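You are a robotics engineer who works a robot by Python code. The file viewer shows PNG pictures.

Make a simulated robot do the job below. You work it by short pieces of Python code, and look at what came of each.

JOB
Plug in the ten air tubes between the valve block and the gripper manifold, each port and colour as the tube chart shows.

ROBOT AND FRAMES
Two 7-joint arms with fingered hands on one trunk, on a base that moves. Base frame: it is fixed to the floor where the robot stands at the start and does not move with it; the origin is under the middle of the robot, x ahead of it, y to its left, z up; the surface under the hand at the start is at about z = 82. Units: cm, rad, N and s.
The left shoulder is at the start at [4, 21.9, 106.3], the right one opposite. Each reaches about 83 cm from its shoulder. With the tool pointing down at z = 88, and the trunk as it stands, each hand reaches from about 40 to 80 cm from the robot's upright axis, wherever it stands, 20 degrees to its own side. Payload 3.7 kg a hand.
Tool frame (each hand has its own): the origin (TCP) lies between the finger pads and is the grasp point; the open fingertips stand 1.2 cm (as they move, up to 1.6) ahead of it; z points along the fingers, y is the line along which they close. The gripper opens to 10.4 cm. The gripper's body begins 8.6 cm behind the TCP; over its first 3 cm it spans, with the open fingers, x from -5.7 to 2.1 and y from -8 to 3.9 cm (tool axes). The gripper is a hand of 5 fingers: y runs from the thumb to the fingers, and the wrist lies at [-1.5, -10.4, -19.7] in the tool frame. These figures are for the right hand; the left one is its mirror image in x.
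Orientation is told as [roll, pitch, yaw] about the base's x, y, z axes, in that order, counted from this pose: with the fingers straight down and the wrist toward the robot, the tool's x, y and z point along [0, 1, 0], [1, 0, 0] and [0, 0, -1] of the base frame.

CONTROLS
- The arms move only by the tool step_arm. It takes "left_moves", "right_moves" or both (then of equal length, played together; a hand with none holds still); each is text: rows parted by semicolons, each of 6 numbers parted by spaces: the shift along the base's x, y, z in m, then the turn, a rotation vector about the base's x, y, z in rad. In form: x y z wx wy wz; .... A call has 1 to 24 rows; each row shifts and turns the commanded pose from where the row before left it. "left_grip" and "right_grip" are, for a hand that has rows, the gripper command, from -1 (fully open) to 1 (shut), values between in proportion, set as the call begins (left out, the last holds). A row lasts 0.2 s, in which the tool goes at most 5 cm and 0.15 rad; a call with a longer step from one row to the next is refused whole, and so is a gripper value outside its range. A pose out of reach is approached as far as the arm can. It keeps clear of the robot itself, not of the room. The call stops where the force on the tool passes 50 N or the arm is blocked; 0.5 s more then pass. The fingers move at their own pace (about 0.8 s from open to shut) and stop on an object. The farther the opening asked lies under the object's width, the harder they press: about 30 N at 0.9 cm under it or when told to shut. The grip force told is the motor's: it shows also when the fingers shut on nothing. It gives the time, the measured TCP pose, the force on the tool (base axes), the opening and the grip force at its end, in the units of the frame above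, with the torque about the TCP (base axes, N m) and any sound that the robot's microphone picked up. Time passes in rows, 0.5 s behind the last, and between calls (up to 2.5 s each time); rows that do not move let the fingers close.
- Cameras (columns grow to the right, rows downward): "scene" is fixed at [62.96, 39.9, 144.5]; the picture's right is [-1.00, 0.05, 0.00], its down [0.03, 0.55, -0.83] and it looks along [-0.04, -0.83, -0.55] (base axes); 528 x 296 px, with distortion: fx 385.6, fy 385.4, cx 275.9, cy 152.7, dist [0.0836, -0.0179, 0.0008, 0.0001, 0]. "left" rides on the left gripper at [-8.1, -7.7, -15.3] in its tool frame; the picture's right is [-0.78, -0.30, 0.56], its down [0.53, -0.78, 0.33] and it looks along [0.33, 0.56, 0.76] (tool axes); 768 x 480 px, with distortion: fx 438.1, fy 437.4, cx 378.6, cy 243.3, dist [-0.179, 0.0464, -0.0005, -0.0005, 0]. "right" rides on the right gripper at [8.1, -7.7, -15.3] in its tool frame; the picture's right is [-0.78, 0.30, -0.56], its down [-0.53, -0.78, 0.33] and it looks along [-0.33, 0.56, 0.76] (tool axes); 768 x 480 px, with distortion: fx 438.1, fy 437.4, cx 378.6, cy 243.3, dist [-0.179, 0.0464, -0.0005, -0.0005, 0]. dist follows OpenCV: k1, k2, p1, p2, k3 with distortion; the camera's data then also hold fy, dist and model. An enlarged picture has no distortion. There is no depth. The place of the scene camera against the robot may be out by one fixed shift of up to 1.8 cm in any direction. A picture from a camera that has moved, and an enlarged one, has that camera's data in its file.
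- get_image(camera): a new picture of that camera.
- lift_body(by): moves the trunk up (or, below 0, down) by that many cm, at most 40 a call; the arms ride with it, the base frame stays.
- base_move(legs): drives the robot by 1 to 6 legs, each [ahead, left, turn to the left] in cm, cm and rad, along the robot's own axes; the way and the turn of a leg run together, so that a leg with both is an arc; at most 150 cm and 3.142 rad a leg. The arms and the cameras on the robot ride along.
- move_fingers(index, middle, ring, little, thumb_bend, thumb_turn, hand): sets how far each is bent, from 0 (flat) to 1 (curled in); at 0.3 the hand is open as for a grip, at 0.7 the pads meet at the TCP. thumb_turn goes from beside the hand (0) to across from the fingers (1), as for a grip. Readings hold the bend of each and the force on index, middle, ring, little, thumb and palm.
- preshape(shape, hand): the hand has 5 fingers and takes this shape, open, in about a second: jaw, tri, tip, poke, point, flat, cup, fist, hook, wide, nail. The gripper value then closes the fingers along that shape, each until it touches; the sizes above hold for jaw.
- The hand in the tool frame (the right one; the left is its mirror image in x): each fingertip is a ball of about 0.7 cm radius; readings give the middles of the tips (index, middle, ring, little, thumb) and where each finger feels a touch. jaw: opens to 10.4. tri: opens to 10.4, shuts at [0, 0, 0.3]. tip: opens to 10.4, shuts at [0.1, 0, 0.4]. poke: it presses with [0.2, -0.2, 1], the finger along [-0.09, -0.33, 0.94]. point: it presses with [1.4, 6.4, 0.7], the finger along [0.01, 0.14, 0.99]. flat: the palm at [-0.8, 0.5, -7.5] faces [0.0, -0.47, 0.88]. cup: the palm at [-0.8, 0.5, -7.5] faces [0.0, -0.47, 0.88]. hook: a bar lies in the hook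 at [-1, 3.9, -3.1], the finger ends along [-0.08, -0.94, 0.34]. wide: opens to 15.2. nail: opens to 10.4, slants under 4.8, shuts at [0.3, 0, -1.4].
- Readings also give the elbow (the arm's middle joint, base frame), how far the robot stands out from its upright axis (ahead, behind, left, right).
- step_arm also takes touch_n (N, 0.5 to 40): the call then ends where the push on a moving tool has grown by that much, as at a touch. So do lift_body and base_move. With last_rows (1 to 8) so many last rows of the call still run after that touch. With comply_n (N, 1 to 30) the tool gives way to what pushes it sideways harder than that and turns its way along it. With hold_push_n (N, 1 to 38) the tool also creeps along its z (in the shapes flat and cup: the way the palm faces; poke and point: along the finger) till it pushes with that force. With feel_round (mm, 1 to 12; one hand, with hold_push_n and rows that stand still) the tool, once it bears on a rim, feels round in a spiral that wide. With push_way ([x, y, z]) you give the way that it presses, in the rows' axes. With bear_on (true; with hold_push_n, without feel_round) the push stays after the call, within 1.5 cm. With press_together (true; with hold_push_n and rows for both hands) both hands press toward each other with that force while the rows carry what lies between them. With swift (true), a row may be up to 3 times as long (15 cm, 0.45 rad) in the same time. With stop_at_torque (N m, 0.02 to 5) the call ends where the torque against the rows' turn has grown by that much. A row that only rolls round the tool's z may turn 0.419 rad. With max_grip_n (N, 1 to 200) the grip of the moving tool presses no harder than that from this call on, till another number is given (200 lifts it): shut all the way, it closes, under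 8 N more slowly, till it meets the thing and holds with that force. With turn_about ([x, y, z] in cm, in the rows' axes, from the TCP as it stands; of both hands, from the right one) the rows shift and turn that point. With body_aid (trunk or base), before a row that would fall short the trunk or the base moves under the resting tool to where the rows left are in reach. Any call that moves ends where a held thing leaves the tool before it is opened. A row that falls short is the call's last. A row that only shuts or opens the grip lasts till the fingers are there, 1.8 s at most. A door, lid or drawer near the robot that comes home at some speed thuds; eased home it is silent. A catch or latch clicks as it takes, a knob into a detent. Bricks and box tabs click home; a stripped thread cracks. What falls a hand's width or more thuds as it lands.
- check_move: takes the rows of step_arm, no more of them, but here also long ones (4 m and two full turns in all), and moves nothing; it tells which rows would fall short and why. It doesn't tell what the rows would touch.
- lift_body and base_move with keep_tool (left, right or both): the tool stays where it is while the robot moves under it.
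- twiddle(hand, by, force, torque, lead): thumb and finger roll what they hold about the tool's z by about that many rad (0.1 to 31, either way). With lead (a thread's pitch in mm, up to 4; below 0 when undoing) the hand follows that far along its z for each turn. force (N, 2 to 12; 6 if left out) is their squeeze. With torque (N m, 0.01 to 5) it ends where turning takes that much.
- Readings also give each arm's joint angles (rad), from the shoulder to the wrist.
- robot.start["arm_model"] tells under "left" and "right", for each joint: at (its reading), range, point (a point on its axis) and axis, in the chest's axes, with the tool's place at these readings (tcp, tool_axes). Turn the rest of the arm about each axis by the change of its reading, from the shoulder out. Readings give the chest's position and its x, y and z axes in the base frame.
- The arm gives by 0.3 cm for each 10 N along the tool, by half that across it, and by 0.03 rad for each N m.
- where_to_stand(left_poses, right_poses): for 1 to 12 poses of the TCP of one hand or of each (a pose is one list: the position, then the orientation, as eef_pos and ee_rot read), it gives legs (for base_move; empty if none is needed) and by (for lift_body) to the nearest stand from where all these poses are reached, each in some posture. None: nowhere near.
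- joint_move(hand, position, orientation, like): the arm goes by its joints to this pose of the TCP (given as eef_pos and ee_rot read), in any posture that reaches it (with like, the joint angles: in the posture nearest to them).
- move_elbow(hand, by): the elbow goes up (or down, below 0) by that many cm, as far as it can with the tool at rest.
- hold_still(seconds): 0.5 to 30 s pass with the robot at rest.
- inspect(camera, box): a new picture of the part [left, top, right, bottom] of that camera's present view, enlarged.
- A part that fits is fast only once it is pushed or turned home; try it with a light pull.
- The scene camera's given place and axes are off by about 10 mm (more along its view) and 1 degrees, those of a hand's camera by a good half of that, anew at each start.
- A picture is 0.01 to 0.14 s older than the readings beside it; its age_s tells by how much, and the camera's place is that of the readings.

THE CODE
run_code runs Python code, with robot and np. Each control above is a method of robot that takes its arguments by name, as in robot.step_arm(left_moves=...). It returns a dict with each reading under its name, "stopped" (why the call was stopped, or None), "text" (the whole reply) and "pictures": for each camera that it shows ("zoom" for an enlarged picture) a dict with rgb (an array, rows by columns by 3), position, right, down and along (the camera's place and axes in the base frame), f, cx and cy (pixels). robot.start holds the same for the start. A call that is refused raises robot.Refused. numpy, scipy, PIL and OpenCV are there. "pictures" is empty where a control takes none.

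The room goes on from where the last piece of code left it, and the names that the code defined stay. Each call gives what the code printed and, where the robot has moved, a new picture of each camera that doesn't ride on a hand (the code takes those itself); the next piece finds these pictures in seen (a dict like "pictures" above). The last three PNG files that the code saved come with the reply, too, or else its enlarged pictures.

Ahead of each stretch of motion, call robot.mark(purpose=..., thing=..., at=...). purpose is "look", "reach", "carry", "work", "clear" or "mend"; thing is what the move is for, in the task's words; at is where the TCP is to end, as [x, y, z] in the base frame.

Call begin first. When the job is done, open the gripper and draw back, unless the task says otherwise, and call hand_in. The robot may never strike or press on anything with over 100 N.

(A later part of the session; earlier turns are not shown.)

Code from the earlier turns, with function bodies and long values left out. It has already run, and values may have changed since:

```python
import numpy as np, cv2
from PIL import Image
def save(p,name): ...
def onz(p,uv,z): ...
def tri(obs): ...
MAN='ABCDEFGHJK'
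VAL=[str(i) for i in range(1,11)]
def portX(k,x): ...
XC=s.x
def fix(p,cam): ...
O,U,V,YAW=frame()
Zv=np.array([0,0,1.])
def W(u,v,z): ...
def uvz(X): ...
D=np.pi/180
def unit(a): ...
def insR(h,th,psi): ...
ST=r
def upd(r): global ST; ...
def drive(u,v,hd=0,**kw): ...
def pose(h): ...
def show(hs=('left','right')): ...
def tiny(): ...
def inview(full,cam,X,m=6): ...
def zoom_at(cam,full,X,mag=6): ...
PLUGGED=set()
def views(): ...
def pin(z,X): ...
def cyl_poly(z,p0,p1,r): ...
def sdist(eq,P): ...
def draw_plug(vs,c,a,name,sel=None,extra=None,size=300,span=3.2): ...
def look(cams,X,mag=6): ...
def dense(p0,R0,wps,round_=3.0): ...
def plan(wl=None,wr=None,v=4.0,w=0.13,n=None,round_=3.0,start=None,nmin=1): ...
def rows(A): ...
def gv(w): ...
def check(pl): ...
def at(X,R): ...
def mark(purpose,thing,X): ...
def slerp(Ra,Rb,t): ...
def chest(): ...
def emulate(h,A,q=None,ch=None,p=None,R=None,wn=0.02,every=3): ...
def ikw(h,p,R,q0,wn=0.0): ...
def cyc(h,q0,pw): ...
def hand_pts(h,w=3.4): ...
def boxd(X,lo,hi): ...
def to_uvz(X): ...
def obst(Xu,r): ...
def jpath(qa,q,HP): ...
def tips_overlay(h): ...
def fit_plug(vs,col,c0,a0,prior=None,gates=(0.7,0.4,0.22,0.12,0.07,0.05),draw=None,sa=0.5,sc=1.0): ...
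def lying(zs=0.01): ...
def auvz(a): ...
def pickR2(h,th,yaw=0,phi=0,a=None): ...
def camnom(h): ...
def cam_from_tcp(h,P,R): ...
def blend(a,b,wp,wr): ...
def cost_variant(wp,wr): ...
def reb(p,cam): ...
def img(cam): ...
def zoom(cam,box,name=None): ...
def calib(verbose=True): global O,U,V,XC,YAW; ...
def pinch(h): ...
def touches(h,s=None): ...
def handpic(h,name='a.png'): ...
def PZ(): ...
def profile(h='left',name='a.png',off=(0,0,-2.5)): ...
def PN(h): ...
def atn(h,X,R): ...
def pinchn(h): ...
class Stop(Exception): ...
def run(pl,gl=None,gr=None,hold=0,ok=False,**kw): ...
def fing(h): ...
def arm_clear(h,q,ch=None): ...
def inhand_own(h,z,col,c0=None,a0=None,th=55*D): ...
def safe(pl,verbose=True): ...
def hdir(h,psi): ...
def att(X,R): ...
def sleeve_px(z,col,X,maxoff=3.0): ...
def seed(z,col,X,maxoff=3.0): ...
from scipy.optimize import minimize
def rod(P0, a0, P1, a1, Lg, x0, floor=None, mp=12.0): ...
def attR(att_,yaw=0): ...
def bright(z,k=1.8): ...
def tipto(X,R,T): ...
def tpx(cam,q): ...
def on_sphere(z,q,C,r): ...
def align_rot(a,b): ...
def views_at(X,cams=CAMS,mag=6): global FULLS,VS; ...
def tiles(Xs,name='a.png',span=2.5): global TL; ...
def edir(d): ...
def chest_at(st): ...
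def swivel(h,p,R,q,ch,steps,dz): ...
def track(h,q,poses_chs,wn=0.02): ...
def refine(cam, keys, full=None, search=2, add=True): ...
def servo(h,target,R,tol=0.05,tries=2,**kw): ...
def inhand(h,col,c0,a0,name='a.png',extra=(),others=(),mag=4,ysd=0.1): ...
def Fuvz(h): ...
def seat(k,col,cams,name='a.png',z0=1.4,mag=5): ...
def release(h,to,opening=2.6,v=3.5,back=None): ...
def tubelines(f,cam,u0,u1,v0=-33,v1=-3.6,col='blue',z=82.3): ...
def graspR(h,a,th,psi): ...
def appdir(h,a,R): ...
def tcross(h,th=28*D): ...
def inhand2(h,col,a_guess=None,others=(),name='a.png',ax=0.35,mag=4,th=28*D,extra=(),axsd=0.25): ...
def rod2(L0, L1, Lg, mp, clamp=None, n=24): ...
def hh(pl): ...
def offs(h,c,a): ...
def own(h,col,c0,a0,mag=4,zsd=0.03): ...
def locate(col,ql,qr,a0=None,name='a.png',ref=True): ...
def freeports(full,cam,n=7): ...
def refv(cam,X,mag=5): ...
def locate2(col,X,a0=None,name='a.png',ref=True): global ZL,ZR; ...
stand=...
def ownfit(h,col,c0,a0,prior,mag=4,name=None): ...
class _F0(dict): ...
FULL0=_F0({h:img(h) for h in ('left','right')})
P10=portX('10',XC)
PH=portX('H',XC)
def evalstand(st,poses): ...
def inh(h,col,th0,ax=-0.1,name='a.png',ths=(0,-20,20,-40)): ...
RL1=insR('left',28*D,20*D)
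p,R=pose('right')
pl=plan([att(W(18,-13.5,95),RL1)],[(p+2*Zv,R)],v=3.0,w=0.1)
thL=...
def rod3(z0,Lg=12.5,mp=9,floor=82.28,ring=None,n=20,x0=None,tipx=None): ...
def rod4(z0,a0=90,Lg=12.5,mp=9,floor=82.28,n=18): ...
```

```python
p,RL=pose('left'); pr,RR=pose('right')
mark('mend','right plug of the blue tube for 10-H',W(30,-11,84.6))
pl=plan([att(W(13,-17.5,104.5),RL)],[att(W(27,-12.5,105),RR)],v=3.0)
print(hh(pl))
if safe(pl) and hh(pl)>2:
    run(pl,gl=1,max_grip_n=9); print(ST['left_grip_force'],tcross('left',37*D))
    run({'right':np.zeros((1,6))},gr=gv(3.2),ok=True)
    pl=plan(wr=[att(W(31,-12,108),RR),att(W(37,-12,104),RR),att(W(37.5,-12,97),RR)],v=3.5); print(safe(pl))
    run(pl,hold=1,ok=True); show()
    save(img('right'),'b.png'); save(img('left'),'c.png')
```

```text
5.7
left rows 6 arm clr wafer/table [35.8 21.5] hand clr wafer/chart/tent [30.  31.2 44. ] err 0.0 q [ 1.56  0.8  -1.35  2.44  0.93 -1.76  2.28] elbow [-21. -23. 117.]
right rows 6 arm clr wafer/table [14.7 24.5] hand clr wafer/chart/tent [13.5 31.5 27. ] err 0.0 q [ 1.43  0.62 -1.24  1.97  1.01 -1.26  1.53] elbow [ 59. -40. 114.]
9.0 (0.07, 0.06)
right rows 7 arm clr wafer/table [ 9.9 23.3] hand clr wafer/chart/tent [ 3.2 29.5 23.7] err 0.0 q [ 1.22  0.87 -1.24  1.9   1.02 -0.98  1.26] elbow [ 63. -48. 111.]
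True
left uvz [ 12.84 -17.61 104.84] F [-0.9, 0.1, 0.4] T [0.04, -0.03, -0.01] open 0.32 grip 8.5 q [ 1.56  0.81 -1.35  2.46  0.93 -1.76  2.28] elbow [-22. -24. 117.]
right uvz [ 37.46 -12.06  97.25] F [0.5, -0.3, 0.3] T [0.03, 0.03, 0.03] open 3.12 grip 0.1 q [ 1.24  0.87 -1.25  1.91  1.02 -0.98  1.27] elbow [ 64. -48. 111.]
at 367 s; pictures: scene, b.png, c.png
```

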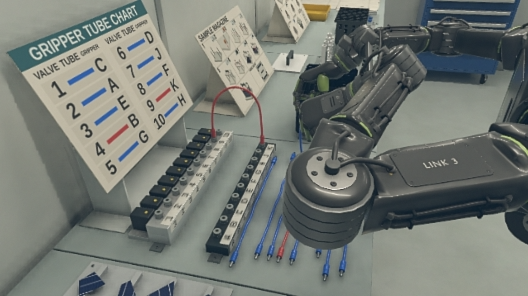

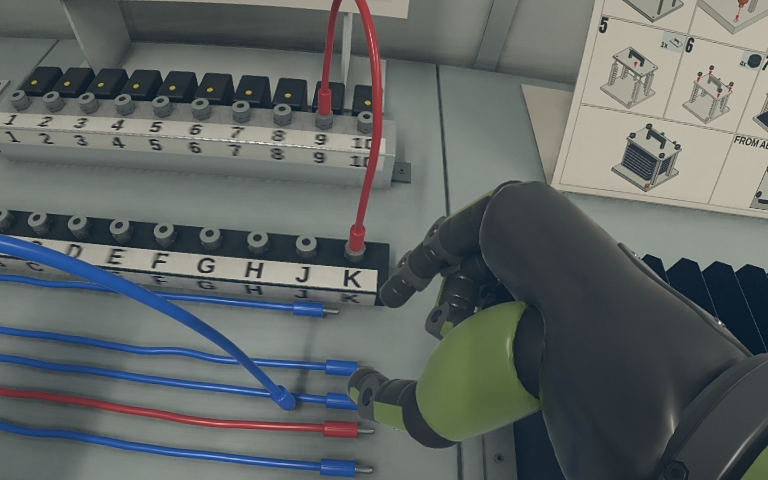

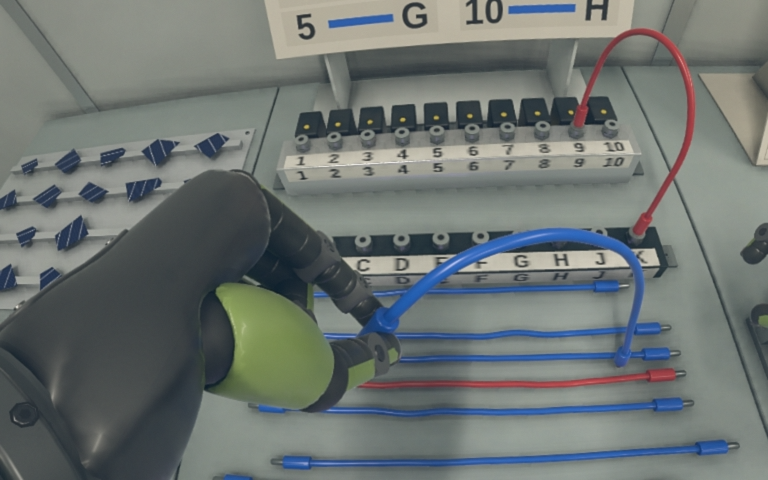

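```python
fr=img('right'); X=onz(fix(fr,'right'),(286,398),84.3); print(uvz(X))
z=fix(zoom_at('right',fr,X,5),'right'); X=seed(z,'blue',X); o_=z['position']; X=o_+(X-o_)*(84.3-o_[2])/(X[2]-o_[2])
cR,aR,inf=fit_plug([z],'blue',X,unit(-Zv+0.25*U),prior=stand,sa=0.25); print(uvz(cR).round(2),auvz(aR).round(2),inf)
Rg=graspR('right',aR,30*D,20*D); b=appdir('right',aR,Rg)
pl=plan(wr=[att(cR-4*b+4*Zv,Rg),att(cR-2.6*b+0.5*Zv,Rg)],v=3.5)
if safe(pl) and inf['n'][0]>60:
    mark('reach','right plug of the blue tube for 10-H',att(cR,Rg)[0])
    run(pl,gr=gv(2.4),hold=1); show(); print(arm_clear('right',np.array(ST['right_joint angles'])))
    cR,aR,inf=ownfit('right','blue',cR,aR,stand,name='a.png'); print(uvz(cR).round(2),auvz(aR).round(2),inf)
    c,a,thL=inh('left','blue',60*D,ths=(0,20),name='b.png')
```

```text
[ 31.912 -12.209  84.3  ]
[ 32.16 -12.43  84.36] [ 0.14 -0.01 -0.99] {'n': [189], 'rms': [0.015], 'sd_tip': 0.05}
right rows 5 arm clr wafer/table [ 4.2 14.4] hand clr wafer/chart/tent [ 3.2 29.1 24.4] err 0.0 q [ 1.01  0.75 -1.35  1.92  0.52 -1.03  1.53] elbow [ 61. -47. 105.]
left uvz [ 12.82 -17.6  104.83] F [-0.4, -0.2, 0.6] T [0.05, -0.05, 0.02] open 0.46 grip 9.1 q [ 1.55  0.82 -1.35  2.46  0.93 -1.76  2.28] elbow [-22. -24. 117.]
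right uvz [ 34.84 -13.32  85.64] F [0.1, -0.2, -0.8] T [-0.01, 0.01, 0.03] open 2.58 grip 0.1 q [ 1.03  0.74 -1.38  1.92  0.52 -1.03  1.55] elbow [ 61. -47. 105.]
(np.float64(4.329537979731279), np.float64(14.529725988584726), array([ 60.768, -46.54 , 104.958]))
[ 32.31 -12.31  84.36] [ 0.11 -0.05 -0.99] {'n': [146], 'rms': [0.024], 'sd_tip': 0.053}
left c [ 13.06 -17.72 104.71] a [-0.63 -0.22 -0.75] tool c [-0.1  -0.2   0.19] axial -0.09 cross -0.14 theta 69.6 skew 0.5 [116]
at 372 s; pictures: scene, a.png, b.png
```

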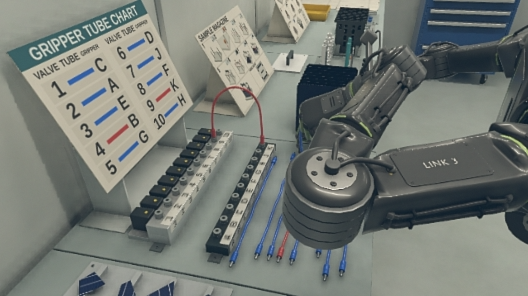

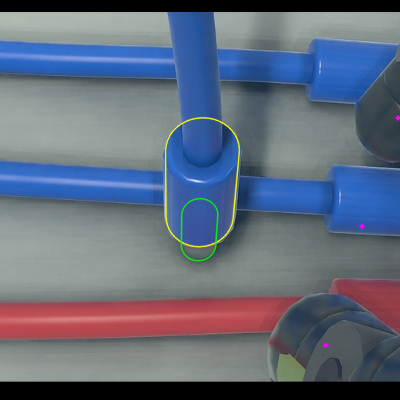

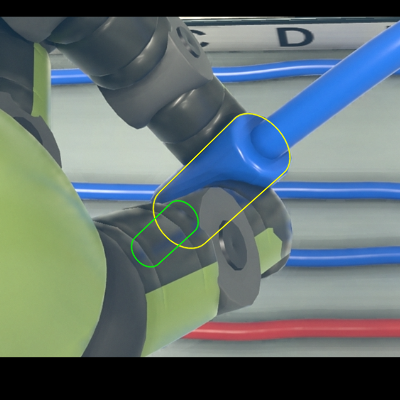

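```python
def close_on(h,col,c,a,Rg,prior,tgt=(0.0,0.16,-0.1),F=(4,8),tries=3,op=2.2):
    tgt=np.array(tgt); key='wl' if h=='left' else 'wr'; g='gl' if h=='left' else 'gr'
    b=appdir(h,a,Rg); G=c-tgt[0]*a-tgt[1]*b-tgt[2]*Rg[:,1]
    run(plan(**{key:[att(G,Rg)]},v=1.5),hold=1,**{g:gv(op)})
    for i in range(tries+1):
        c,a,inf=ownfit(h,col,c,a,prior,name='a.png'); o=offs(h,c,a); e=o-tgt; print(ST['time_s'],'offs',o.round(2),uvz(c).round(2),inf['n'])
        if inf['n'][0]<40: raise Stop('poor fit')
        if (abs(e[1])<0.075 and abs(e[2])<0.2 and abs(e[0])<0.2) or i==tries: break
        A=np.zeros((1,6)); A[0,:3]=(e[0]*a+e[1]*b+e[2]*Rg[:,1])/100; run({h:A},hold=1)
    if abs(e[1])>0.15: raise Stop('not centred')
    for f in F:
        run({h:np.zeros((1,6))},max_grip_n=f,**{g:1}); print(ST['time_s'],f,'grip',ST[h+'_grip_force'],ST[h+'_finger forces'][0],'open',ST[h+'_opening'],tcross(h))
    return c,a
Rg=graspR('right',aR,28*D,20*D)
cR,aR=close_on('right','blue',cR,aR,Rg,stand); fing('right')
c,a,thR=inh('right','blue',28*D,ths=(0,),name='b.png')
```

```text
373.6 offs [ 0.05  0.22 -0.16] [ 32.28 -12.32  84.36] [113]
375.1 4 grip 3.9 3.6 open 0.99 (-0.05, 0.12)
375.9 8 grip 7.5 6.8 open 0.94 (0.0, 0.0)
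right tips [[0.18, 1.01, 0.43], [-0.03, -1.22, 0.19]] F [6.8, 0.0, 0.1, 0.1, 6.9, 0.0] touch [[0.18, 0.51, 0.44], None, None, None, [-0.04, -0.57, 0.21]] pinch [ 32.57 -12.26  84.47] touch z [np.float64(84.45), np.float64(84.59)]
right c [ 32.28 -12.27  84.66] a [ 0.08 -0.03 -1.  ] tool c [ 0.32 -0.11  0.27] axial -0.14 cross 0.2 theta 26.0 skew 0.4 [79]
at 376 s; pictures: scene, a.png, b.png
```

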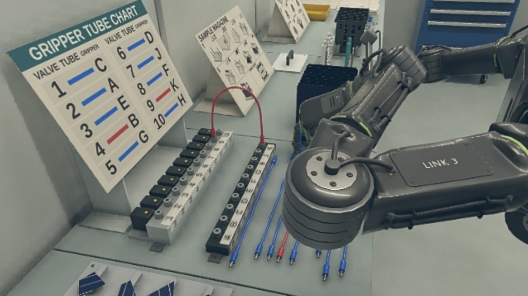

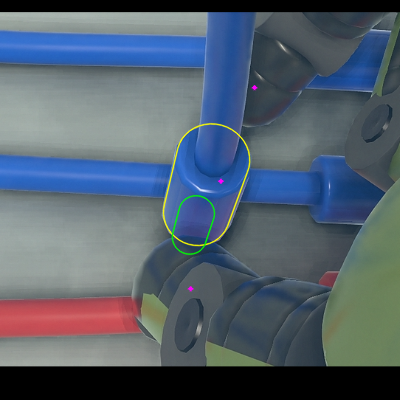

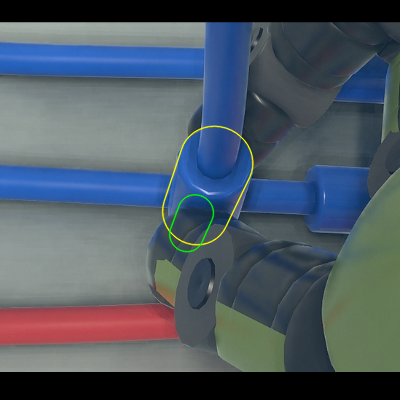

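```python
p,R=pose('right'); HR=(R.T@(c+0.3*a-p),R.T@a)
RR1=insR('right',27*D,12*D); RL1=insR('left',28*D,30*D)
pl=plan([att(W(19,-18,102),RL1)],[(p+3*Zv,R),att(W(34,-11,108),RR1)],v=3.5,w=0.1)
print(hh(pl))
if safe(pl) and hh(pl)>2:
    mark('carry','blue tube to port 10',att(P10+4*Zv,RR1)[0])
    run(pl); show()
    drive(14,-53,-0.25); show()
    c,a,thR=inh('right','blue',27*D,ths=(0,-12),name='a.png'); c,a,thL=inh('left','blue',60*D,ths=(0,-20),name='b.png')
    save(img('left'),'c.png')
```

```text
6.7
left rows 9 arm clr wafer/table [35.5 26.8] hand clr wafer/chart/tent [28.3 37.1 45.3] err 0.0 q [ 1.63  0.48 -1.55  2.3   0.91 -1.89  2.63] elbow [-12. -20. 119.]
right rows 9 arm clr wafer/table [ 4.7 15.8] hand clr wafer/chart/tent [ 7.5 27.9 25.2] err 0.0 q [ 1.44  0.72 -1.13  1.84  1.2  -1.25  1.21] elbow [ 61. -43. 115.]
left uvz [ 18.9  -18.12 102.43] F [0.7, 0.3, 0.3] T [-0.02, -0.03, -0.03] open 0.45 grip 9.1 q [ 1.63  0.49 -1.55  2.31  0.9  -1.9   2.63] elbow [-12. -20. 119.]
right uvz [ 34.28 -11.1  108.55] F [0.5, 0.6, 0.8] T [-0.01, -0.01, 0.02] open 0.93 grip 8.4 q [ 1.44  0.71 -1.12  1.84  1.19 -1.27  1.21] elbow [ 61. -43. 115.]
drive None [ 14.2  -53.01  -0.25 117.22]
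left uvz [ 18.74 -10.13 102.41] F [-0.6, 0.7, -0.5] T [-0.05, 0.02, 0.03] open 0.45 grip 9.0 q [ 1.63  0.49 -1.55  2.32  0.9  -1.9   2.63] elbow [-12. -13. 119.]
right uvz [ 33.94  -3.03 108.3 ] F [0.0, -0.4, 0.5] T [-0.01, -0.01, -0.01] open 0.83 grip 8.1 q [ 1.44  0.71 -1.12  1.84  1.19 -1.26  1.21] elbow [ 61. -35. 115.]
right c [ 33.57  -2.98 108.25] a [ 0.01  0.01 -1.  ] tool c [ 0.31 -0.03  0.22] axial -0.19 cross 0.04 theta 27.2 skew 1.1 [108]
left c [ 19.06 -10.19 102.3 ] a [-0.39 -0.18 -0.9 ] tool c [-0.17 -0.2   0.21] axial -0.16 cross -0.05 theta 53.4 skew 2.0 [101]
at 381 s; pictures: scene, a.png, b.png, c.png
```

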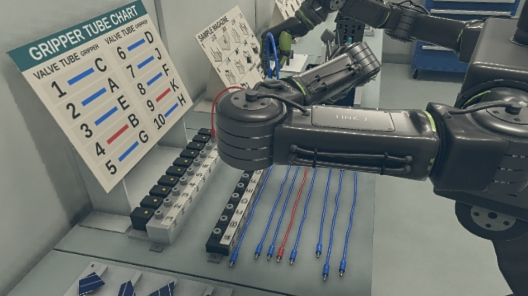

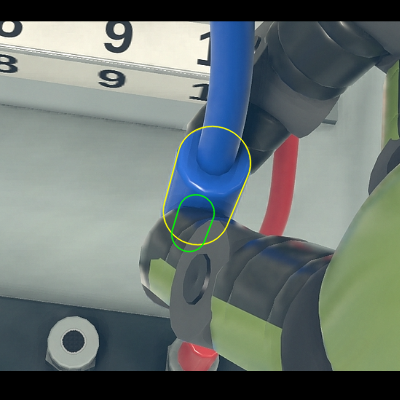

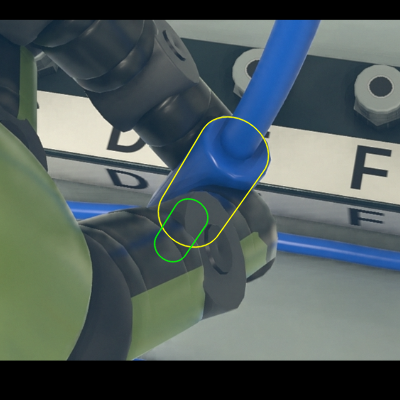

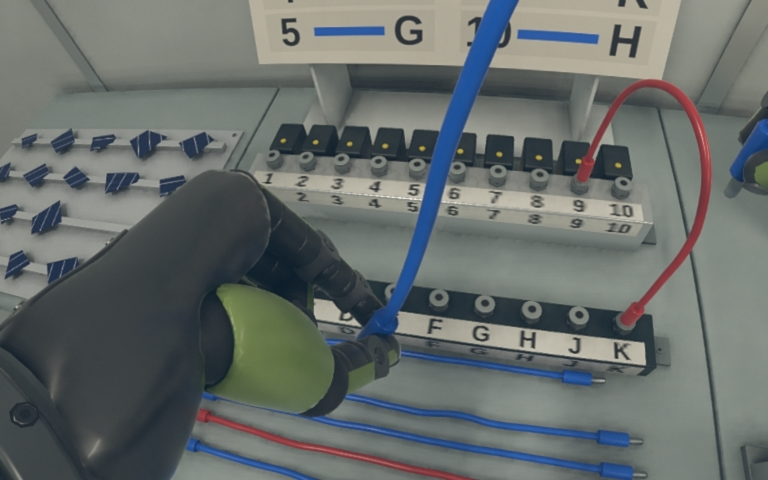

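```python
def plugto(h,H,Xc,R): return (np.array(Xc)-R@H[0],R)
RR1=insR('right',27*D,12*D); RL1=insR('left',28*D,35*D)
pl=plan([att(W(23,-2,98),RL1)],[att(W(37,5,108),RR1),att(W(38,12.5,101),RR1),plugto('right',HR,P10+4.2*Zv,RR1)],v=3.2,w=0.1)
print(hh(pl))
if safe(pl) and hh(pl)>2:
    run(pl,hold=1); show(); print(arm_clear('right',np.array(ST['right_joint angles'])))
    save(img('right'),'b.png'); save(img('left'),'c.png')
```

```text
8.6
left rows 10 arm clr wafer/table [28.1 26.3] hand clr wafer/chart/tent [24.1 20.9 32.6] err 0.0 q [ 1.57  0.38 -1.64  1.94  0.78 -1.74  2.55] elbow [ -9. -12. 117.]
right rows 10 arm clr wafer/table [ 3.3 18.5] hand clr wafer/chart/tent [8.3 4.3 8.4] err 0.0 q [ 1.27  0.34 -1.19  0.96  1.2  -0.85  0.67] elbow [ 52. -28. 109.]
left uvz [22.73 -2.08 98.23] F [0.7, 0.1, -0.3] T [0.0, 0.04, -0.01] open 0.45 grip 9.2 q [ 1.56  0.39 -1.62  1.96  0.78 -1.74  2.54] elbow [ -8. -12. 117.]
right uvz [36.48 12.99 92.92] F [-0.4, -0.5, 0.0] T [0.01, -0.01, 0.04] open 0.48 grip 8.0 q [ 1.27  0.33 -1.18  0.97  1.19 -0.86  0.68] elbow [ 52. -28. 109.]
(np.float64(3.08868485835277), np.float64(18.27523795547101), array([ 51.453, -27.796, 108.775]))
at 383 s; pictures: scene, b.png, c.png
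```

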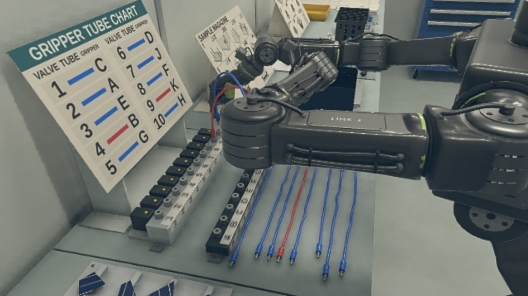

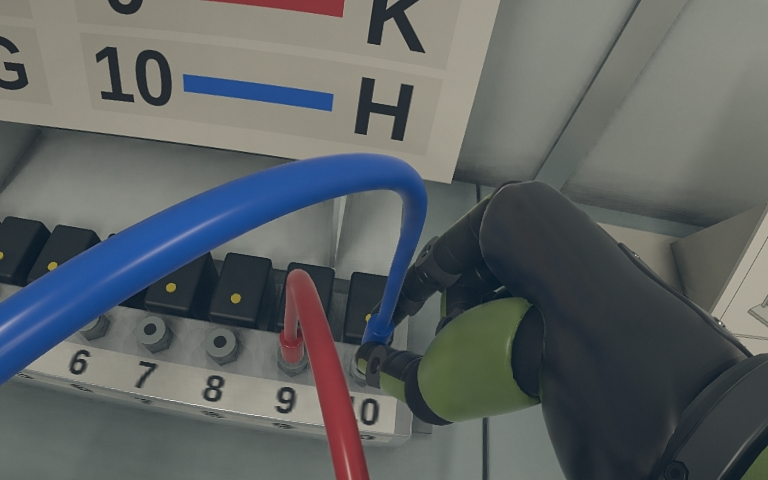

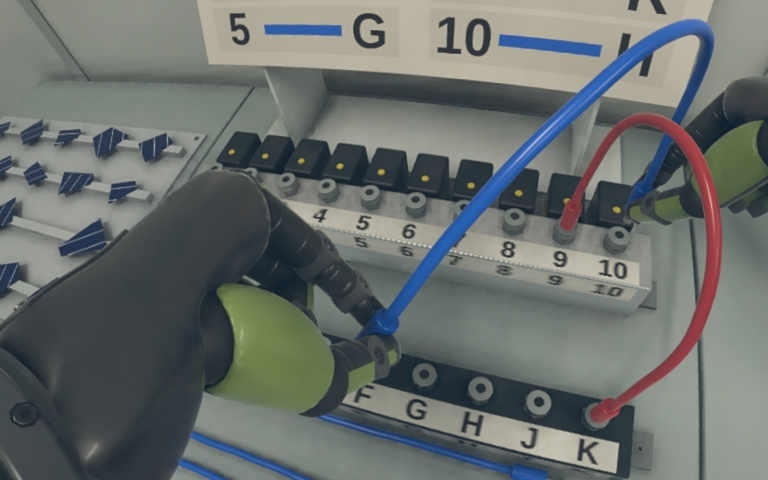

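```python
def nearports(full,cam,P,n=4):
    ks=[k for k in list(MAN)+VAL if k not in PLUGGED and inview(full,cam,portX(k,XC),m=15) is not None]
    return sorted(sorted(ks,key=lambda k:np.linalg.norm(portX(k,XC)-P))[:n],key=lambda k:(list(MAN)+VAL).index(k))
def refz(cam,X,keys,mag=5):
    full=FULL0[cam] if cam!='scene' else img(cam); z=fix(zoom_at(cam,full,X,mag),cam)
    fx,o=refine(cam,keys,full=full,add=False); print(cam,{k:v.round(2).tolist() for k,v in o.items()})
    return fx(z) if o else z
p,R=pose('right'); c0=p+R@HR[0]; a0=R@HR[1]
zl=refz('left',c0+a0,['6','8','10','H','J']); zr=refz('right',c0,['7','8'],mag=4)
c,a,inf=fit_plug([zl,zr],'blue',c0,a0,gates=(0.35,0.25,0.15,0.1,0.06),sa=0.15,sc=0.3)
print('pred',(uvz(c0)-uvz(P10)).round(2),auvz(a0).round(2),'fit',(uvz(c)-uvz(P10)).round(2),auvz(a).round(2),inf,'tip',(uvz(c+2.1*a)-uvz(P10)).round(2))
draw_plug([zl,zr],c,a,'a.png',size=500,extra=[P10],span=4)
```

```text
left {'6': [0.06, -0.02], '8': [0.06, -0.02], '10': [0.05, -0.01], 'H': [0.05, -0.03], 'J': [0.04, -0.03]}
right {'7': [0.05, -0.01], '8': [0.04, -0.01]}
pred [ 0.03 -0.04  4.19] [-0.02  0.01 -1.  ] fit [0.02 0.05 4.24] [-0.04 -0.06 -1.  ] {'n': [173, 95], 'rms': [0.018, 0.022], 'sd_tip': 0.139} tip [-0.06 -0.07  2.14]
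at 383 s; pictures: a.png
```

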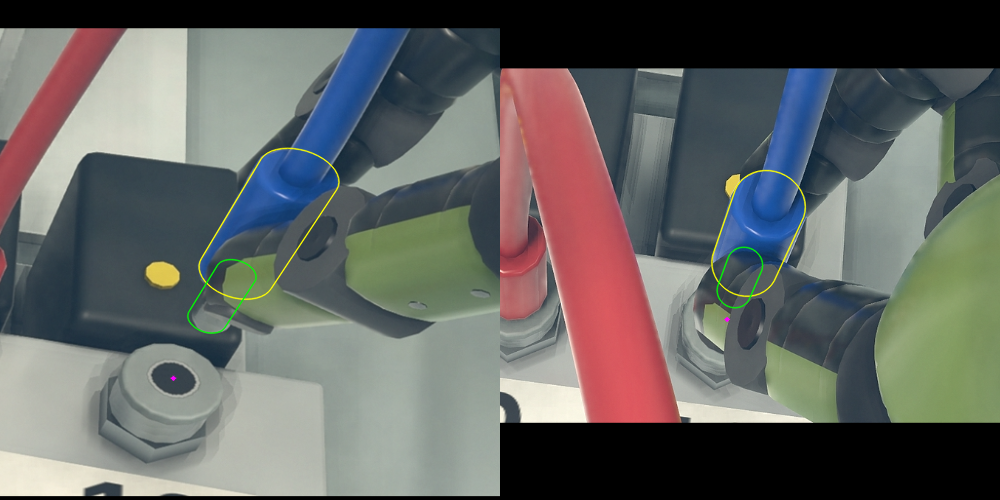

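```python
def tilepx(z,c,a,q,size=500,span=4):
    s=((c-z['position'])@z['along'])/z['f']; ctr=pin(z,c+0.6*a)[0]; k=size/(2*span/s); return (z,(np.array(q,float)-size/2)/k+ctr)
print('button',uvz(tri([tilepx(zl,c,a,(162,275)),tilepx(zr,c,a,(236,186))])[0]).round(2))
p,R=pose('right'); TIP=R.T@(c+2.1*a-p)
def tipnow(h,P): p,R=pose(h); return (uvz(p+R@TIP)-uvz(P)).round(2)
mark('work','plug into valve port 10',P10+1.4*Zv)
run(plan(wr=[tipto(P10+0.6*Zv,R,TIP)],v=1.0),hold=1); print(tipnow('right',P10),Fuvz('right'))
run({'right':np.tile([0,0,-0.002,0,0,0],(8,1))},touch_n=5); print(tipnow('right',P10),Fuvz('right'),ST['right_grip_force'],ST['right_finger forces'],tcross('right'))
print(arm_clear('right',np.array(ST['right_joint angles'])))
zl=fix(zoom_at('left',FULL0['left'],P10+1.5*Zv,6),'left'); Image.fromarray(bright(zl,1.4)).save('a.png')
```

```text
button [36.   16.   87.61]
[0.13 0.02 0.73] [-0.258 -0.182 -0.2  ]
["stopped in row 7 (right hand): the force on the tool changed by as much as was asked; the commanded pose now lies on the row's line, as far along as the tool got"]
[ 0.11  0.02 -0.07] [-0.439 -0.968  1.3  ] 8.3 [7.3, 0.0, 0.1, 0.1, 7.7, 0.0] (-0.1, 0.07)
(np.float64(1.9386474294787517), np.float64(17.224990639652457), array([ 50.853, -27.856, 107.725]))
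at 386 s; pictures: scene, a.png
```

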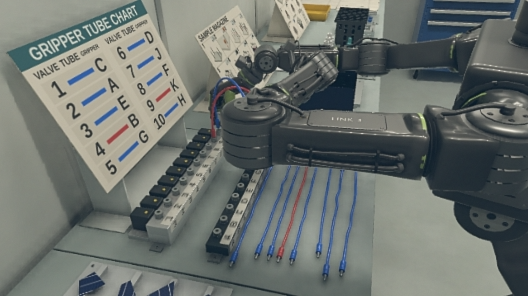

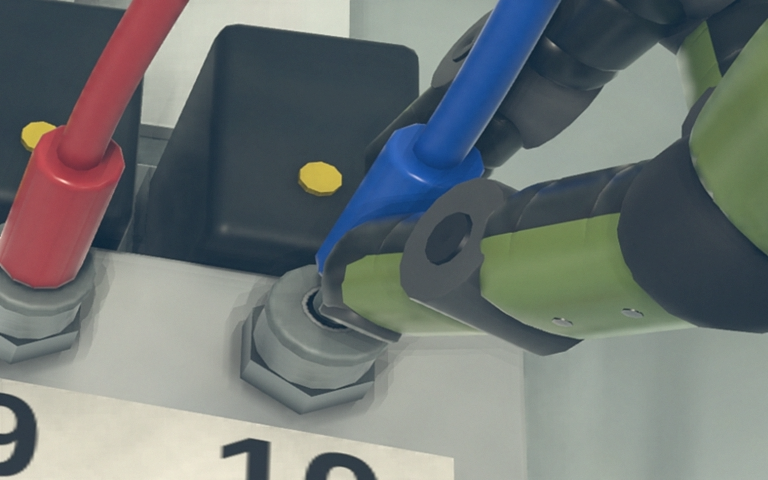

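```python
def st1(h,P): print(ST['time_s'],'tip',tipnow(h,P),'F',Fuvz(h).round(1),'grip',ST[h+'_grip_force'],ST[h+'_finger forces'],tcross(h),'x',ST[h+'_fingertips'][0][0],ST[h+'_fingertips'][4][0])
r=run({'right':np.zeros((4,6))},gr=1,max_grip_n=11,hold_push_n=11,push_way=[0,0,-1]); st1('right',P10)
if 'snap' not in r['text'] and 'click' not in r['text']:
    r=run({'right':np.zeros((6,6))},gr=1,max_grip_n=15,hold_push_n=20,push_way=[0,0,-1]); st1('right',P10)
zl=fix(zoom_at('left',FULL0['left'],P10+1.5*Zv,6),'left'); Image.fromarray(bright(zl,1.4)).save('a.png')
```

```text
387.6 tip [-0.02  0.01 -0.46] F [-1.2 -1.6  7.9] grip 11.0 [10.1, 0.1, 0.1, 0.0, 12.4, 0.0] (-0.04, 0.01) x 0.25 0.02
['heard: snap']
389.1 tip [-0.13  0.03 -1.24] F [ 1.6 -4.  16.8] grip 14.6 [14.1, 0.1, 0.0, 0.0, 19.3, 0.1] (-0.13, -0.01) x 0.33 0.1
at 389 s; pictures: scene, a.png
```

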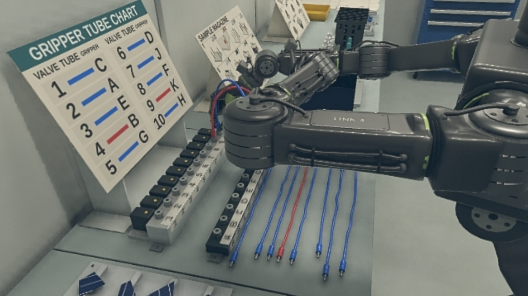

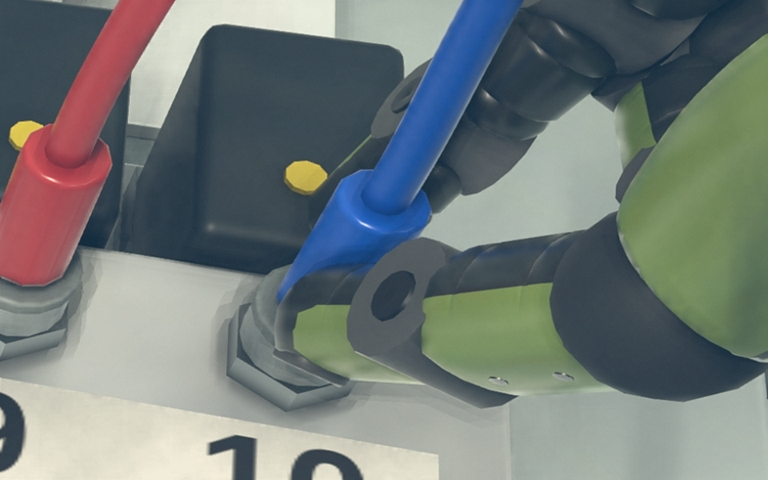

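```python
def pull(h,P,up=None):
    F=Fuvz(h); up=up or (F[2]+8)/15.0; A=np.zeros((4,6)); A[:,:3]=(up*Zv+(F[0]*U+F[1]*V)/30)/400
    run({h:A},hold=3,ok=True); st1(h,P); return Fuvz(h)[2]
pull('right',P10)
zl=fix(zoom_at('left',FULL0['left'],P10+1.5*Zv,6),'left'); Image.fromarray(bright(zl,1.4)).save('a.png')
```

```text
390.6 tip [ 0.01 -0.06 -1.04] F [-1.   1.  -5.5] grip 15.8 [13.2, 0.0, 0.0, 0.1, 12.0, 0.1] (-0.01, 0.0) x 0.27 0.12
at 391 s; pictures: scene, a.png
```

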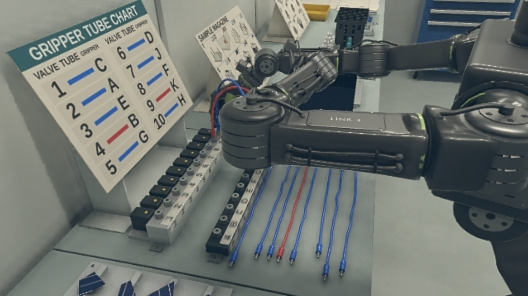

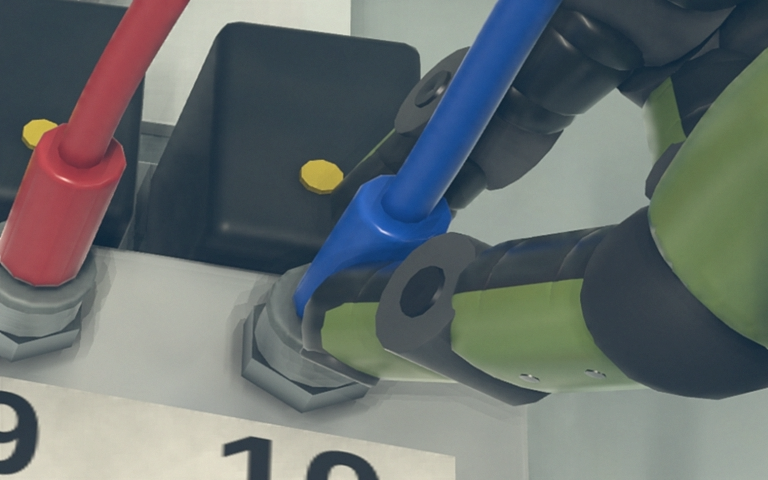

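```python
run({'right':np.tile([0,0,0.0015,0,0,0],(2,1))},hold=2,ok=True); st1('right',P10)
```

```text
391.6 tip [ 0.04 -0.08 -0.84] F [-2.   0.3 -9.3] grip 15.2 [12.1, 0.1, 0.0, 0.0, 11.9, 0.1] (0.06, 0.02) x 0.27 0.12
at 392 s; pictures: scene
```

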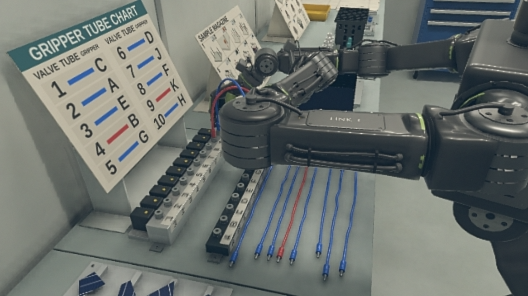

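```python
PLUGGED.add('10')
mark('clear','valve port 10',W(44,-2,108))
wp=release('right',[att(W(44,9,102),insR('right',22*D,12*D)),att(W(44,-2,107),insR('right',18*D,15*D))])
RL1=insR('left',30*D,40*D)
pl=plan([att(PH+6.5*Zv-0.5*U,RL1)],wp,v=3.5,w=0.1)
print(hh(pl))
if safe(pl) and hh(pl)>2:
    run(pl,ok=True); show()
    mark('carry','blue tube to port H',att(PH+4*Zv,RL1)[0])
    c,a,thL=inh('left','blue',50*D,ths=(0,-20),name='a.png')
    if thL>38*D:
        run({'left':np.zeros((2,6))},gl=1,max_grip_n=1.5); print(ST['left_finger forces'])
        for i in range(4):
            c,a,thL=inh('left','blue',thL-8*D,ths=(0,-20),name='a.png')
            if thL<35*D: break
            upd(robot.hold_still(seconds=0.5))
        run({'left':np.zeros((1,6))},gl=1,max_grip_n=7); print(ST['left_grip_force'],tcross('left'))
        c,a,thL=inh('left','blue',thL,ths=(0,-15),name='a.png')
    save(img('right'),'b.png'); save(img('left'),'c.png')
```

```text
8.8
left rows 10 arm clr wafer/table [20.6 20. ] hand clr wafer/chart/tent [17.7 17.6 26.7] err 0.0 q [ 1.37  0.21 -1.59  1.69  0.58 -1.74  2.56] elbow [ -4. -12. 111.]
right rows 10 arm clr wafer/table [ 2.  17.2] hand clr wafer/chart/tent [6.5 4.4 3.4] err 0.0 q [ 1.44  0.82 -1.1   1.71  1.21 -1.31  0.96] elbow [ 63. -38. 115.]
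left uvz [27.27 -0.2  92.77] F [-0.6, 0.2, 0.1] T [-0.03, 0.01, -0.01] open 0.28 grip 9.1 q [ 1.44  0.22 -1.68  1.71  0.66 -1.7   2.62] elbow [ -4. -12. 113.]
right uvz [ 44.14  -2.1  107.81] F [0.3, -0.4, 0.2] T [-0.01, -0.01, 0.02] open 2.67 grip 0.1 q [ 1.44  0.81 -1.09  1.72  1.2  -1.33  0.97] elbow [ 63. -37. 115.]
left c [27.53 -0.08 92.65] a [-0.33 -0.24 -0.91] tool c [-0.18 -0.08  0.24] axial -0.15 cross -0.05 theta 54.0 skew 1.8 [85]
[2.3, 0.0, 0.0, 0.0, 2.3, 0.1]
left c [27.53 -0.19 92.69] a [-0.19 -0.21 -0.96] tool c [-0.14 -0.18  0.16] axial -0.17 cross -0.12 theta 45.7 skew -2.0 [90]
left c [27.52 -0.04 92.51] a [-0.1  -0.05 -0.99] tool c [-0.14 -0.05  0.37] axial -0.07 cross 0.03 theta 35.8 skew 1.5 [63]
left c [27.52 -0.04 92.5 ] a [-0.1  -0.05 -0.99] tool c [-0.14 -0.05  0.38] axial -0.06 cross 0.03 theta 35.8 skew 1.5 [59]
left c [27.53 -0.03 92.5 ] a [-0.09 -0.05 -0.99] tool c [-0.14 -0.05  0.38] axial -0.06 cross 0.03 theta 35.6 skew 1.6 [60]
6.6 (0.01, 0.09)
left c [27.5  -0.12 92.6 ] a [-0.07 -0.06 -1.  ] tool c [-0.13 -0.1   0.26] axial -0.09 cross 0.03 theta 35.3 skew -0.0 [80]
at 402 s; pictures: scene, a.png, b.png, c.png
```

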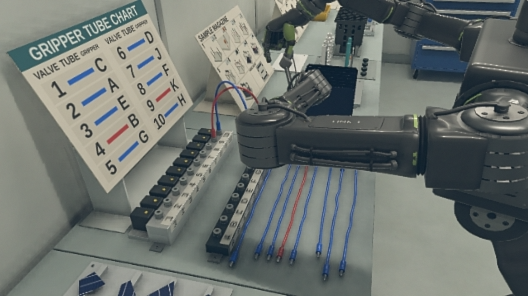

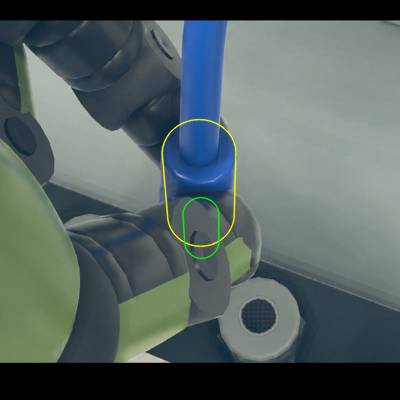

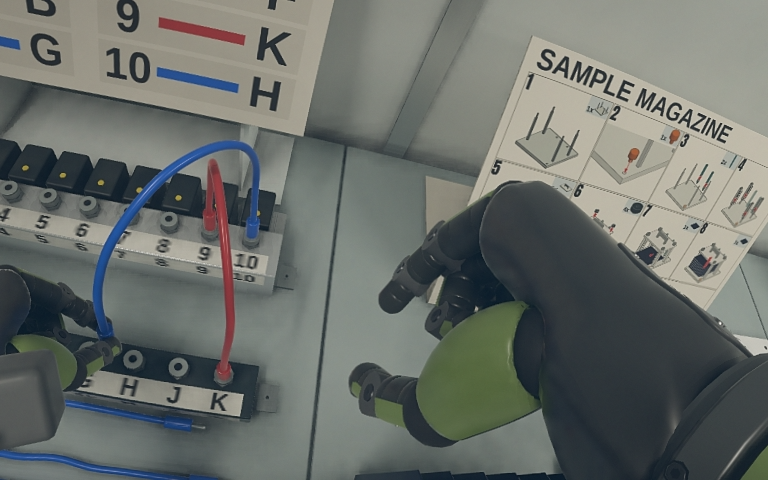

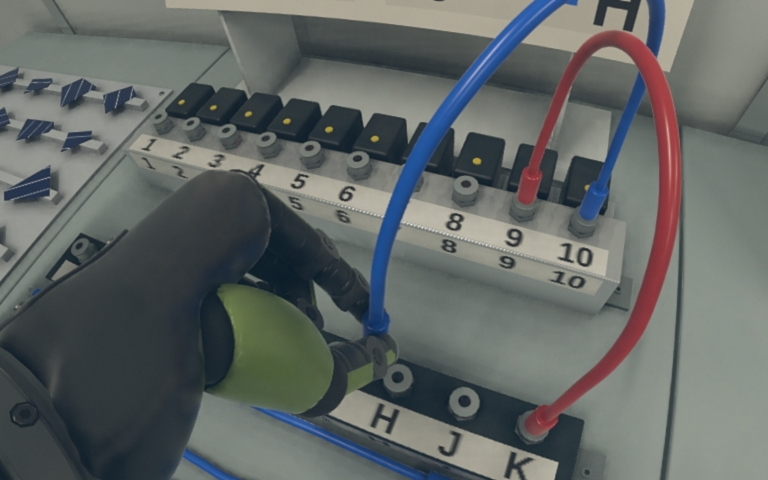

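```python
KEY={'left':'wl','right':'wr'}; GK={'left':'gl','right':'gr'}; OTH={'left':'right','right':'left'}; HOLD={}
def measure(h,col,P,cams=None,name='a.png'):
    global TIP
    p,R=pose(h); c0=p+R@HOLD[h][0]; a0=R@HOLD[h][1]; vs=[]
    for cam in (cams or [h,OTH[h]]):
        full=FULL0[cam] if cam!='scene' else img(cam)
        if inview(full,cam,c0,m=12) is None: continue
        vs.append(refz(cam,c0+0.6*a0,nearports(full,cam,P,5),mag=4 if cam==h else 6))
    def pr(c,a): d=c-c0; return np.r_[(d@a0)/0.15,(d@R[:,1])/0.15,(a-a0)@R[:,1]/0.05]
    c,a,inf=fit_plug(vs,col,c0,a0,prior=pr,gates=(0.35,0.25,0.15,0.1,0.06),sa=0.15,sc=0.3)
    print('pred',(uvz(c0)-uvz(P)).round(2),auvz(a0).round(2),'fit',(uvz(c)-uvz(P)).round(2),auvz(a).round(2),inf,'tip',(uvz(c+2.1*a)-uvz(P)).round(2))
    draw_plug(vs,c,a,name,size=450,extra=[P],span=4)
    HOLD[h]=(R.T@(c-p),R.T@a); TIP=R.T@(c+2.1*a-p); return c,a
p,R=pose('left'); HOLD['left']=(R.T@(c+0.25*a-p),R.T@a)
Rn=align_rot(a,-Zv)@R
pl=plan([plugto('left',HOLD['left'],PH+4.1*Zv,Rn)],None,v=1.5,w=0.06)
if safe(pl): run(pl,hold=1); show(['left']); c,a=measure('left','blue',PH)
```

```text
left rows 4 arm clr wafer/table [20.1 16.9] hand clr wafer/chart/tent [17.3 17.6 26.9] err 0.0 q [ 1.3   0.23 -1.63  1.71  0.45 -1.68  2.65] elbow [ -4. -13. 109.]
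left uvz [27.71 -0.01 90.19] F [0.1, -0.2, 0.4] T [0.01, 0.04, -0.02] open 0.51 grip 6.6 q [ 1.4   0.23 -1.74  1.72  0.54 -1.64  2.73] elbow [ -4. -13. 111.]
left {'J': [-0.02, -0.07]}
right {'G': [-0.04, -0.03], 'J': [-0.03, -0.03], '8': [-0.04, -0.03]}
pred [-0.04  0.07  4.07] [ 0. -0. -1.] fit [-0.07  0.1   4.1 ] [-0.02 -0.05 -1.  ] {'n': [94, 132], 'rms': [0.026, 0.022], 'sd_tip': 0.138} tip [-0.12 -0.    2.01]
at 403 s; pictures: scene, a.png
```

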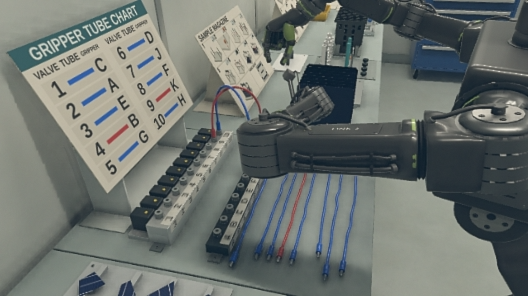

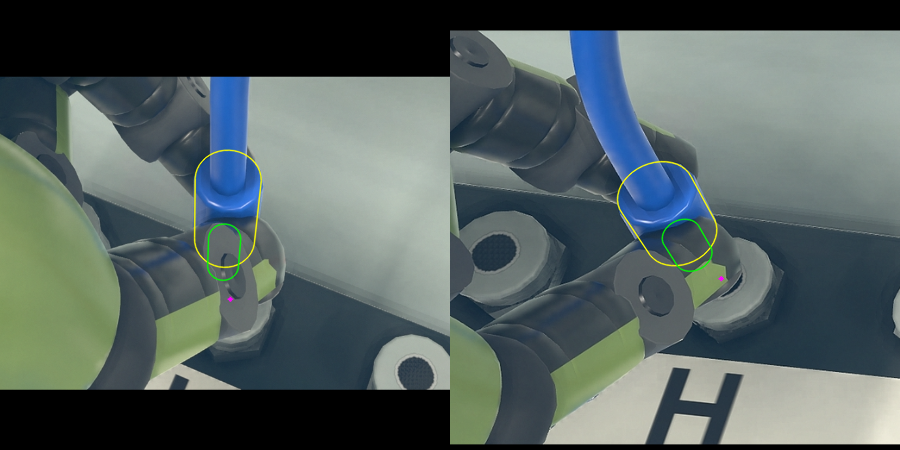

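```python
def down(h,P):
    p,R=pose(h); run(plan(**{KEY[h]:[tipto(P+0.7*Zv,R,TIP)]},v=1.0),hold=1); t=tipnow(h,P); print('hover',t,Fuvz(h).round(1))
    A=np.tile([0,0,-0.002,0,0,0],(9,1)).astype(float); e=-(t[0]*U+t[1]*V)
    if np.linalg.norm(e)>0.07: A[0,:3]+=e/100
    run({h:A},touch_n=5); st1(h,P); return tipnow(h,P)[2]
def press(h,P):
    r=run({h:np.zeros((3,6))},max_grip_n=11,hold_push_n=12,push_way=[0,0,-1],**{GK[h]:1}); st1(h,P); sn='snap' in r['text']
    if tipnow(h,P)[2]>0.0: return None
    r=run({h:np.zeros((6,6))},max_grip_n=15,hold_push_n=20,push_way=[0,0,-1],**{GK[h]:1}); st1(h,P); return sn or 'snap' in r['text']
def pull(h,P):
    F=Fuvz(h); z0=tipnow(h,P)[2]; up=(F[2]+9)/13.6; A=np.zeros((4,6)); A[:,:3]=(up*Zv+(F[0]*U+F[1]*V)/30)/400
    run({h:A},hold=3,ok=True); st1(h,P); return Fuvz(h)[2],tipnow(h,P)[2]-z0
mark('work','plug into manifold port H',PH+1.4*Zv)
zt=down('left',PH)
if zt<0.12:
    sn=press('left',PH); print('snap',sn)
    if sn: print(pull('left',PH))
z=fix(zoom_at('right',FULL0['right'],PH+1.5*Zv,6),'right'); Image.fromarray(bright(z,1.4)).save('a.png')
```

```text
hover [ 0.14 -0.14  0.74] [ 0.7 -0.1 -0.7]
["stopped in row 7 (left hand): the force on the tool changed by as much as was asked; the commanded pose now lies on the row's line, as far along as the tool got"]
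406.6 tip [-0.12  0.17 -0.06] F [ 0.2 -0.4  1.3] grip 7.6 [6.0, 0.1, 0.0, 0.1, 6.6, 0.1] (-0.01, -0.05) x -0.1 -0.18
407.5 tip [ 0.06  0.08 -0.27] F [-0.7 -1.2  6.6] grip 10.5 [10.7, 0.0, 0.0, 0.1, 12.1, 0.1] (-0.08, -0.04) x -0.4 -0.24
408.8 tip [ 0.07  0.02 -0.56] F [-2.8 -4.1 20.1] grip 14.3 [15.8, 0.1, 0.0, 0.0, 19.1, 0.1] (0.03, 0.04) x -0.42 -0.35
snap False
at 409 s; pictures: scene, a.png
```

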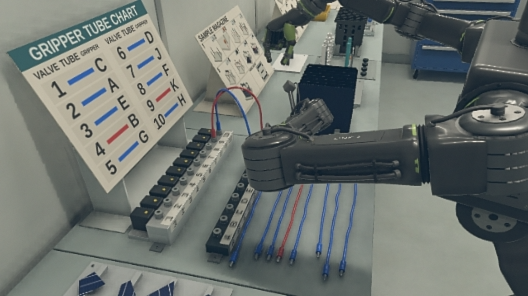

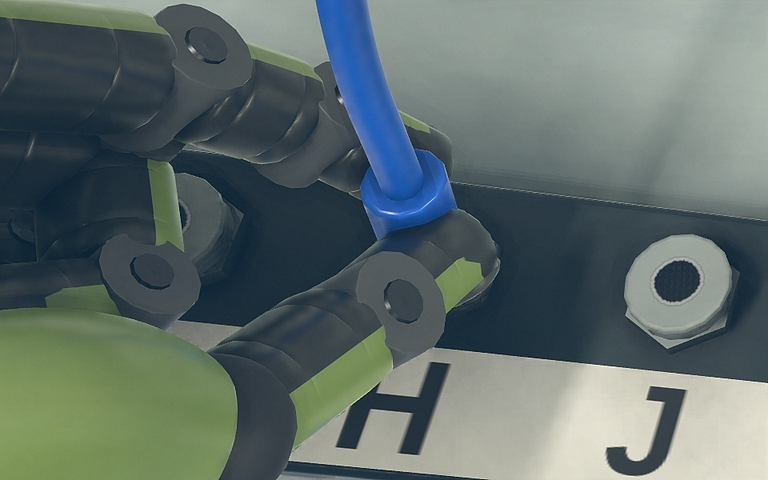

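```python
vs=[refz('left',PH+2*Zv,['J','8','6'],mag=4),refz('right',PH+2*Zv,['J','8','6'],mag=6)]
c,a,inf=fit_plug(vs,'blue',PH+2.0*Zv,-Zv,gates=(0.45,0.3,0.15,0.1,0.06),sa=0.2,sc=0.5)
print('fit',(uvz(c)-uvz(PH)).round(2),auvz(a).round(2),inf,'tip',(uvz(c+2.1*a)-uvz(PH)).round(2),'top',(uvz(c-1.17*a)-uvz(PH)).round(2))
draw_plug(vs,c,a,'a.png',size=500,extra=[PH],span=3)
```

```text
left {'J': [0.1, 0.01], '8': [0.08, -0.06], '6': [0.04, -0.05]}
right {'J': [0.01, -0.05], '8': [0.0, -0.04], '6': [0.01, -0.04]}
fit [0.03 0.37 1.81] [-0.09  0.01 -1.  ] {'n': [108, 131], 'rms': [0.033, 0.03], 'sd_tip': 0.098} tip [-0.16  0.39 -0.28] top [0.13 0.36 2.97]
at 409 s; pictures: a.png
```

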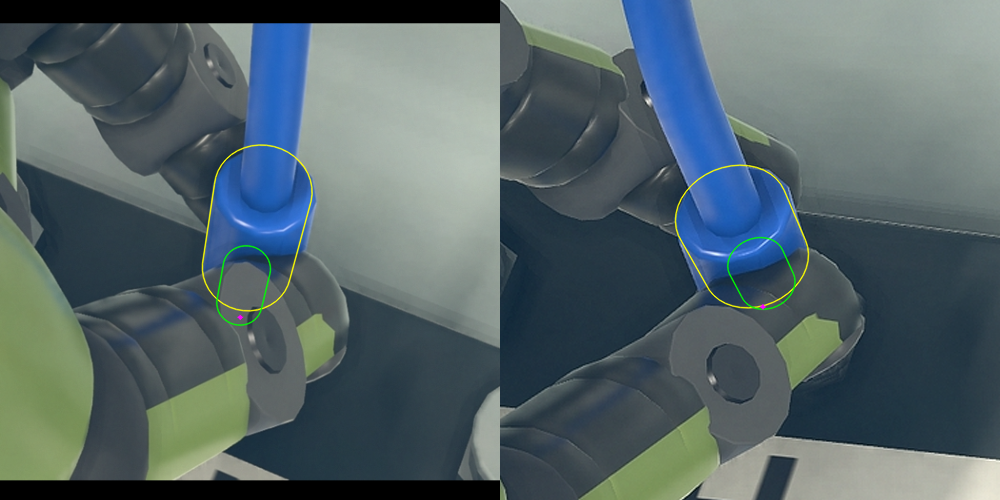

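```python
A=np.zeros((5,6)); A[:3,:3]=(-0.15*U-0.3*V)/300
r=run({'left':A},hold_push_n=9,push_way=[0,0,-1]); st1('left',PH)
r=run({'left':np.zeros((6,6))},hold_push_n=20,push_way=[0,0,-1]); st1('left',PH)
z=fix(zoom_at('right',FULL0['right'],PH+1.5*Zv,6),'right'); Image.fromarray(bright(z,1.4)).save('a.png')
```

```text
410.0 tip [-0.05 -0.11 -0.64] F [1.1 0.5 7.8] grip 14.7 [15.2, 0.0, 0.0, 0.0, 15.6, 0.1] (-0.07, 0.15) x -0.42 -0.18
['heard: snap']
411.5 tip [-0.08 -0.09 -1.24] F [-0.3 -1.1 18.7] grip 15.1 [15.7, 0.0, 0.1, 0.0, 17.5, 0.0] (-0.03, 0.09) x -0.42 -0.29
at 411 s; pictures: scene, a.png
```

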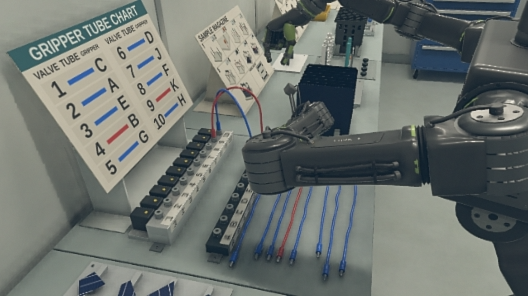

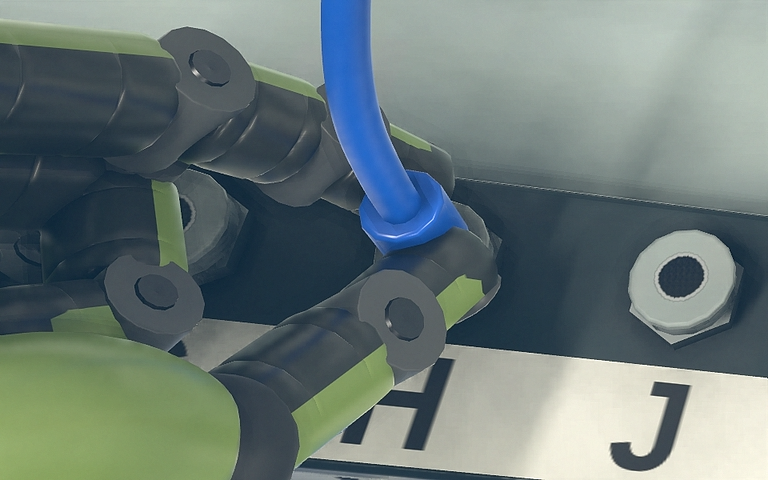

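```python
print(pull('left',PH))
```

```text
413.0 tip [-0.   -0.19 -0.69] F [ 2.  -0.8 -8.5] grip 15.0 [11.8, 0.0, 0.1, 0.0, 12.9, 0.1] (-0.16, 0.12) x -0.42 0.05
(np.float64(-8.5), np.float64(0.55))
at 413 s; pictures: scene
```

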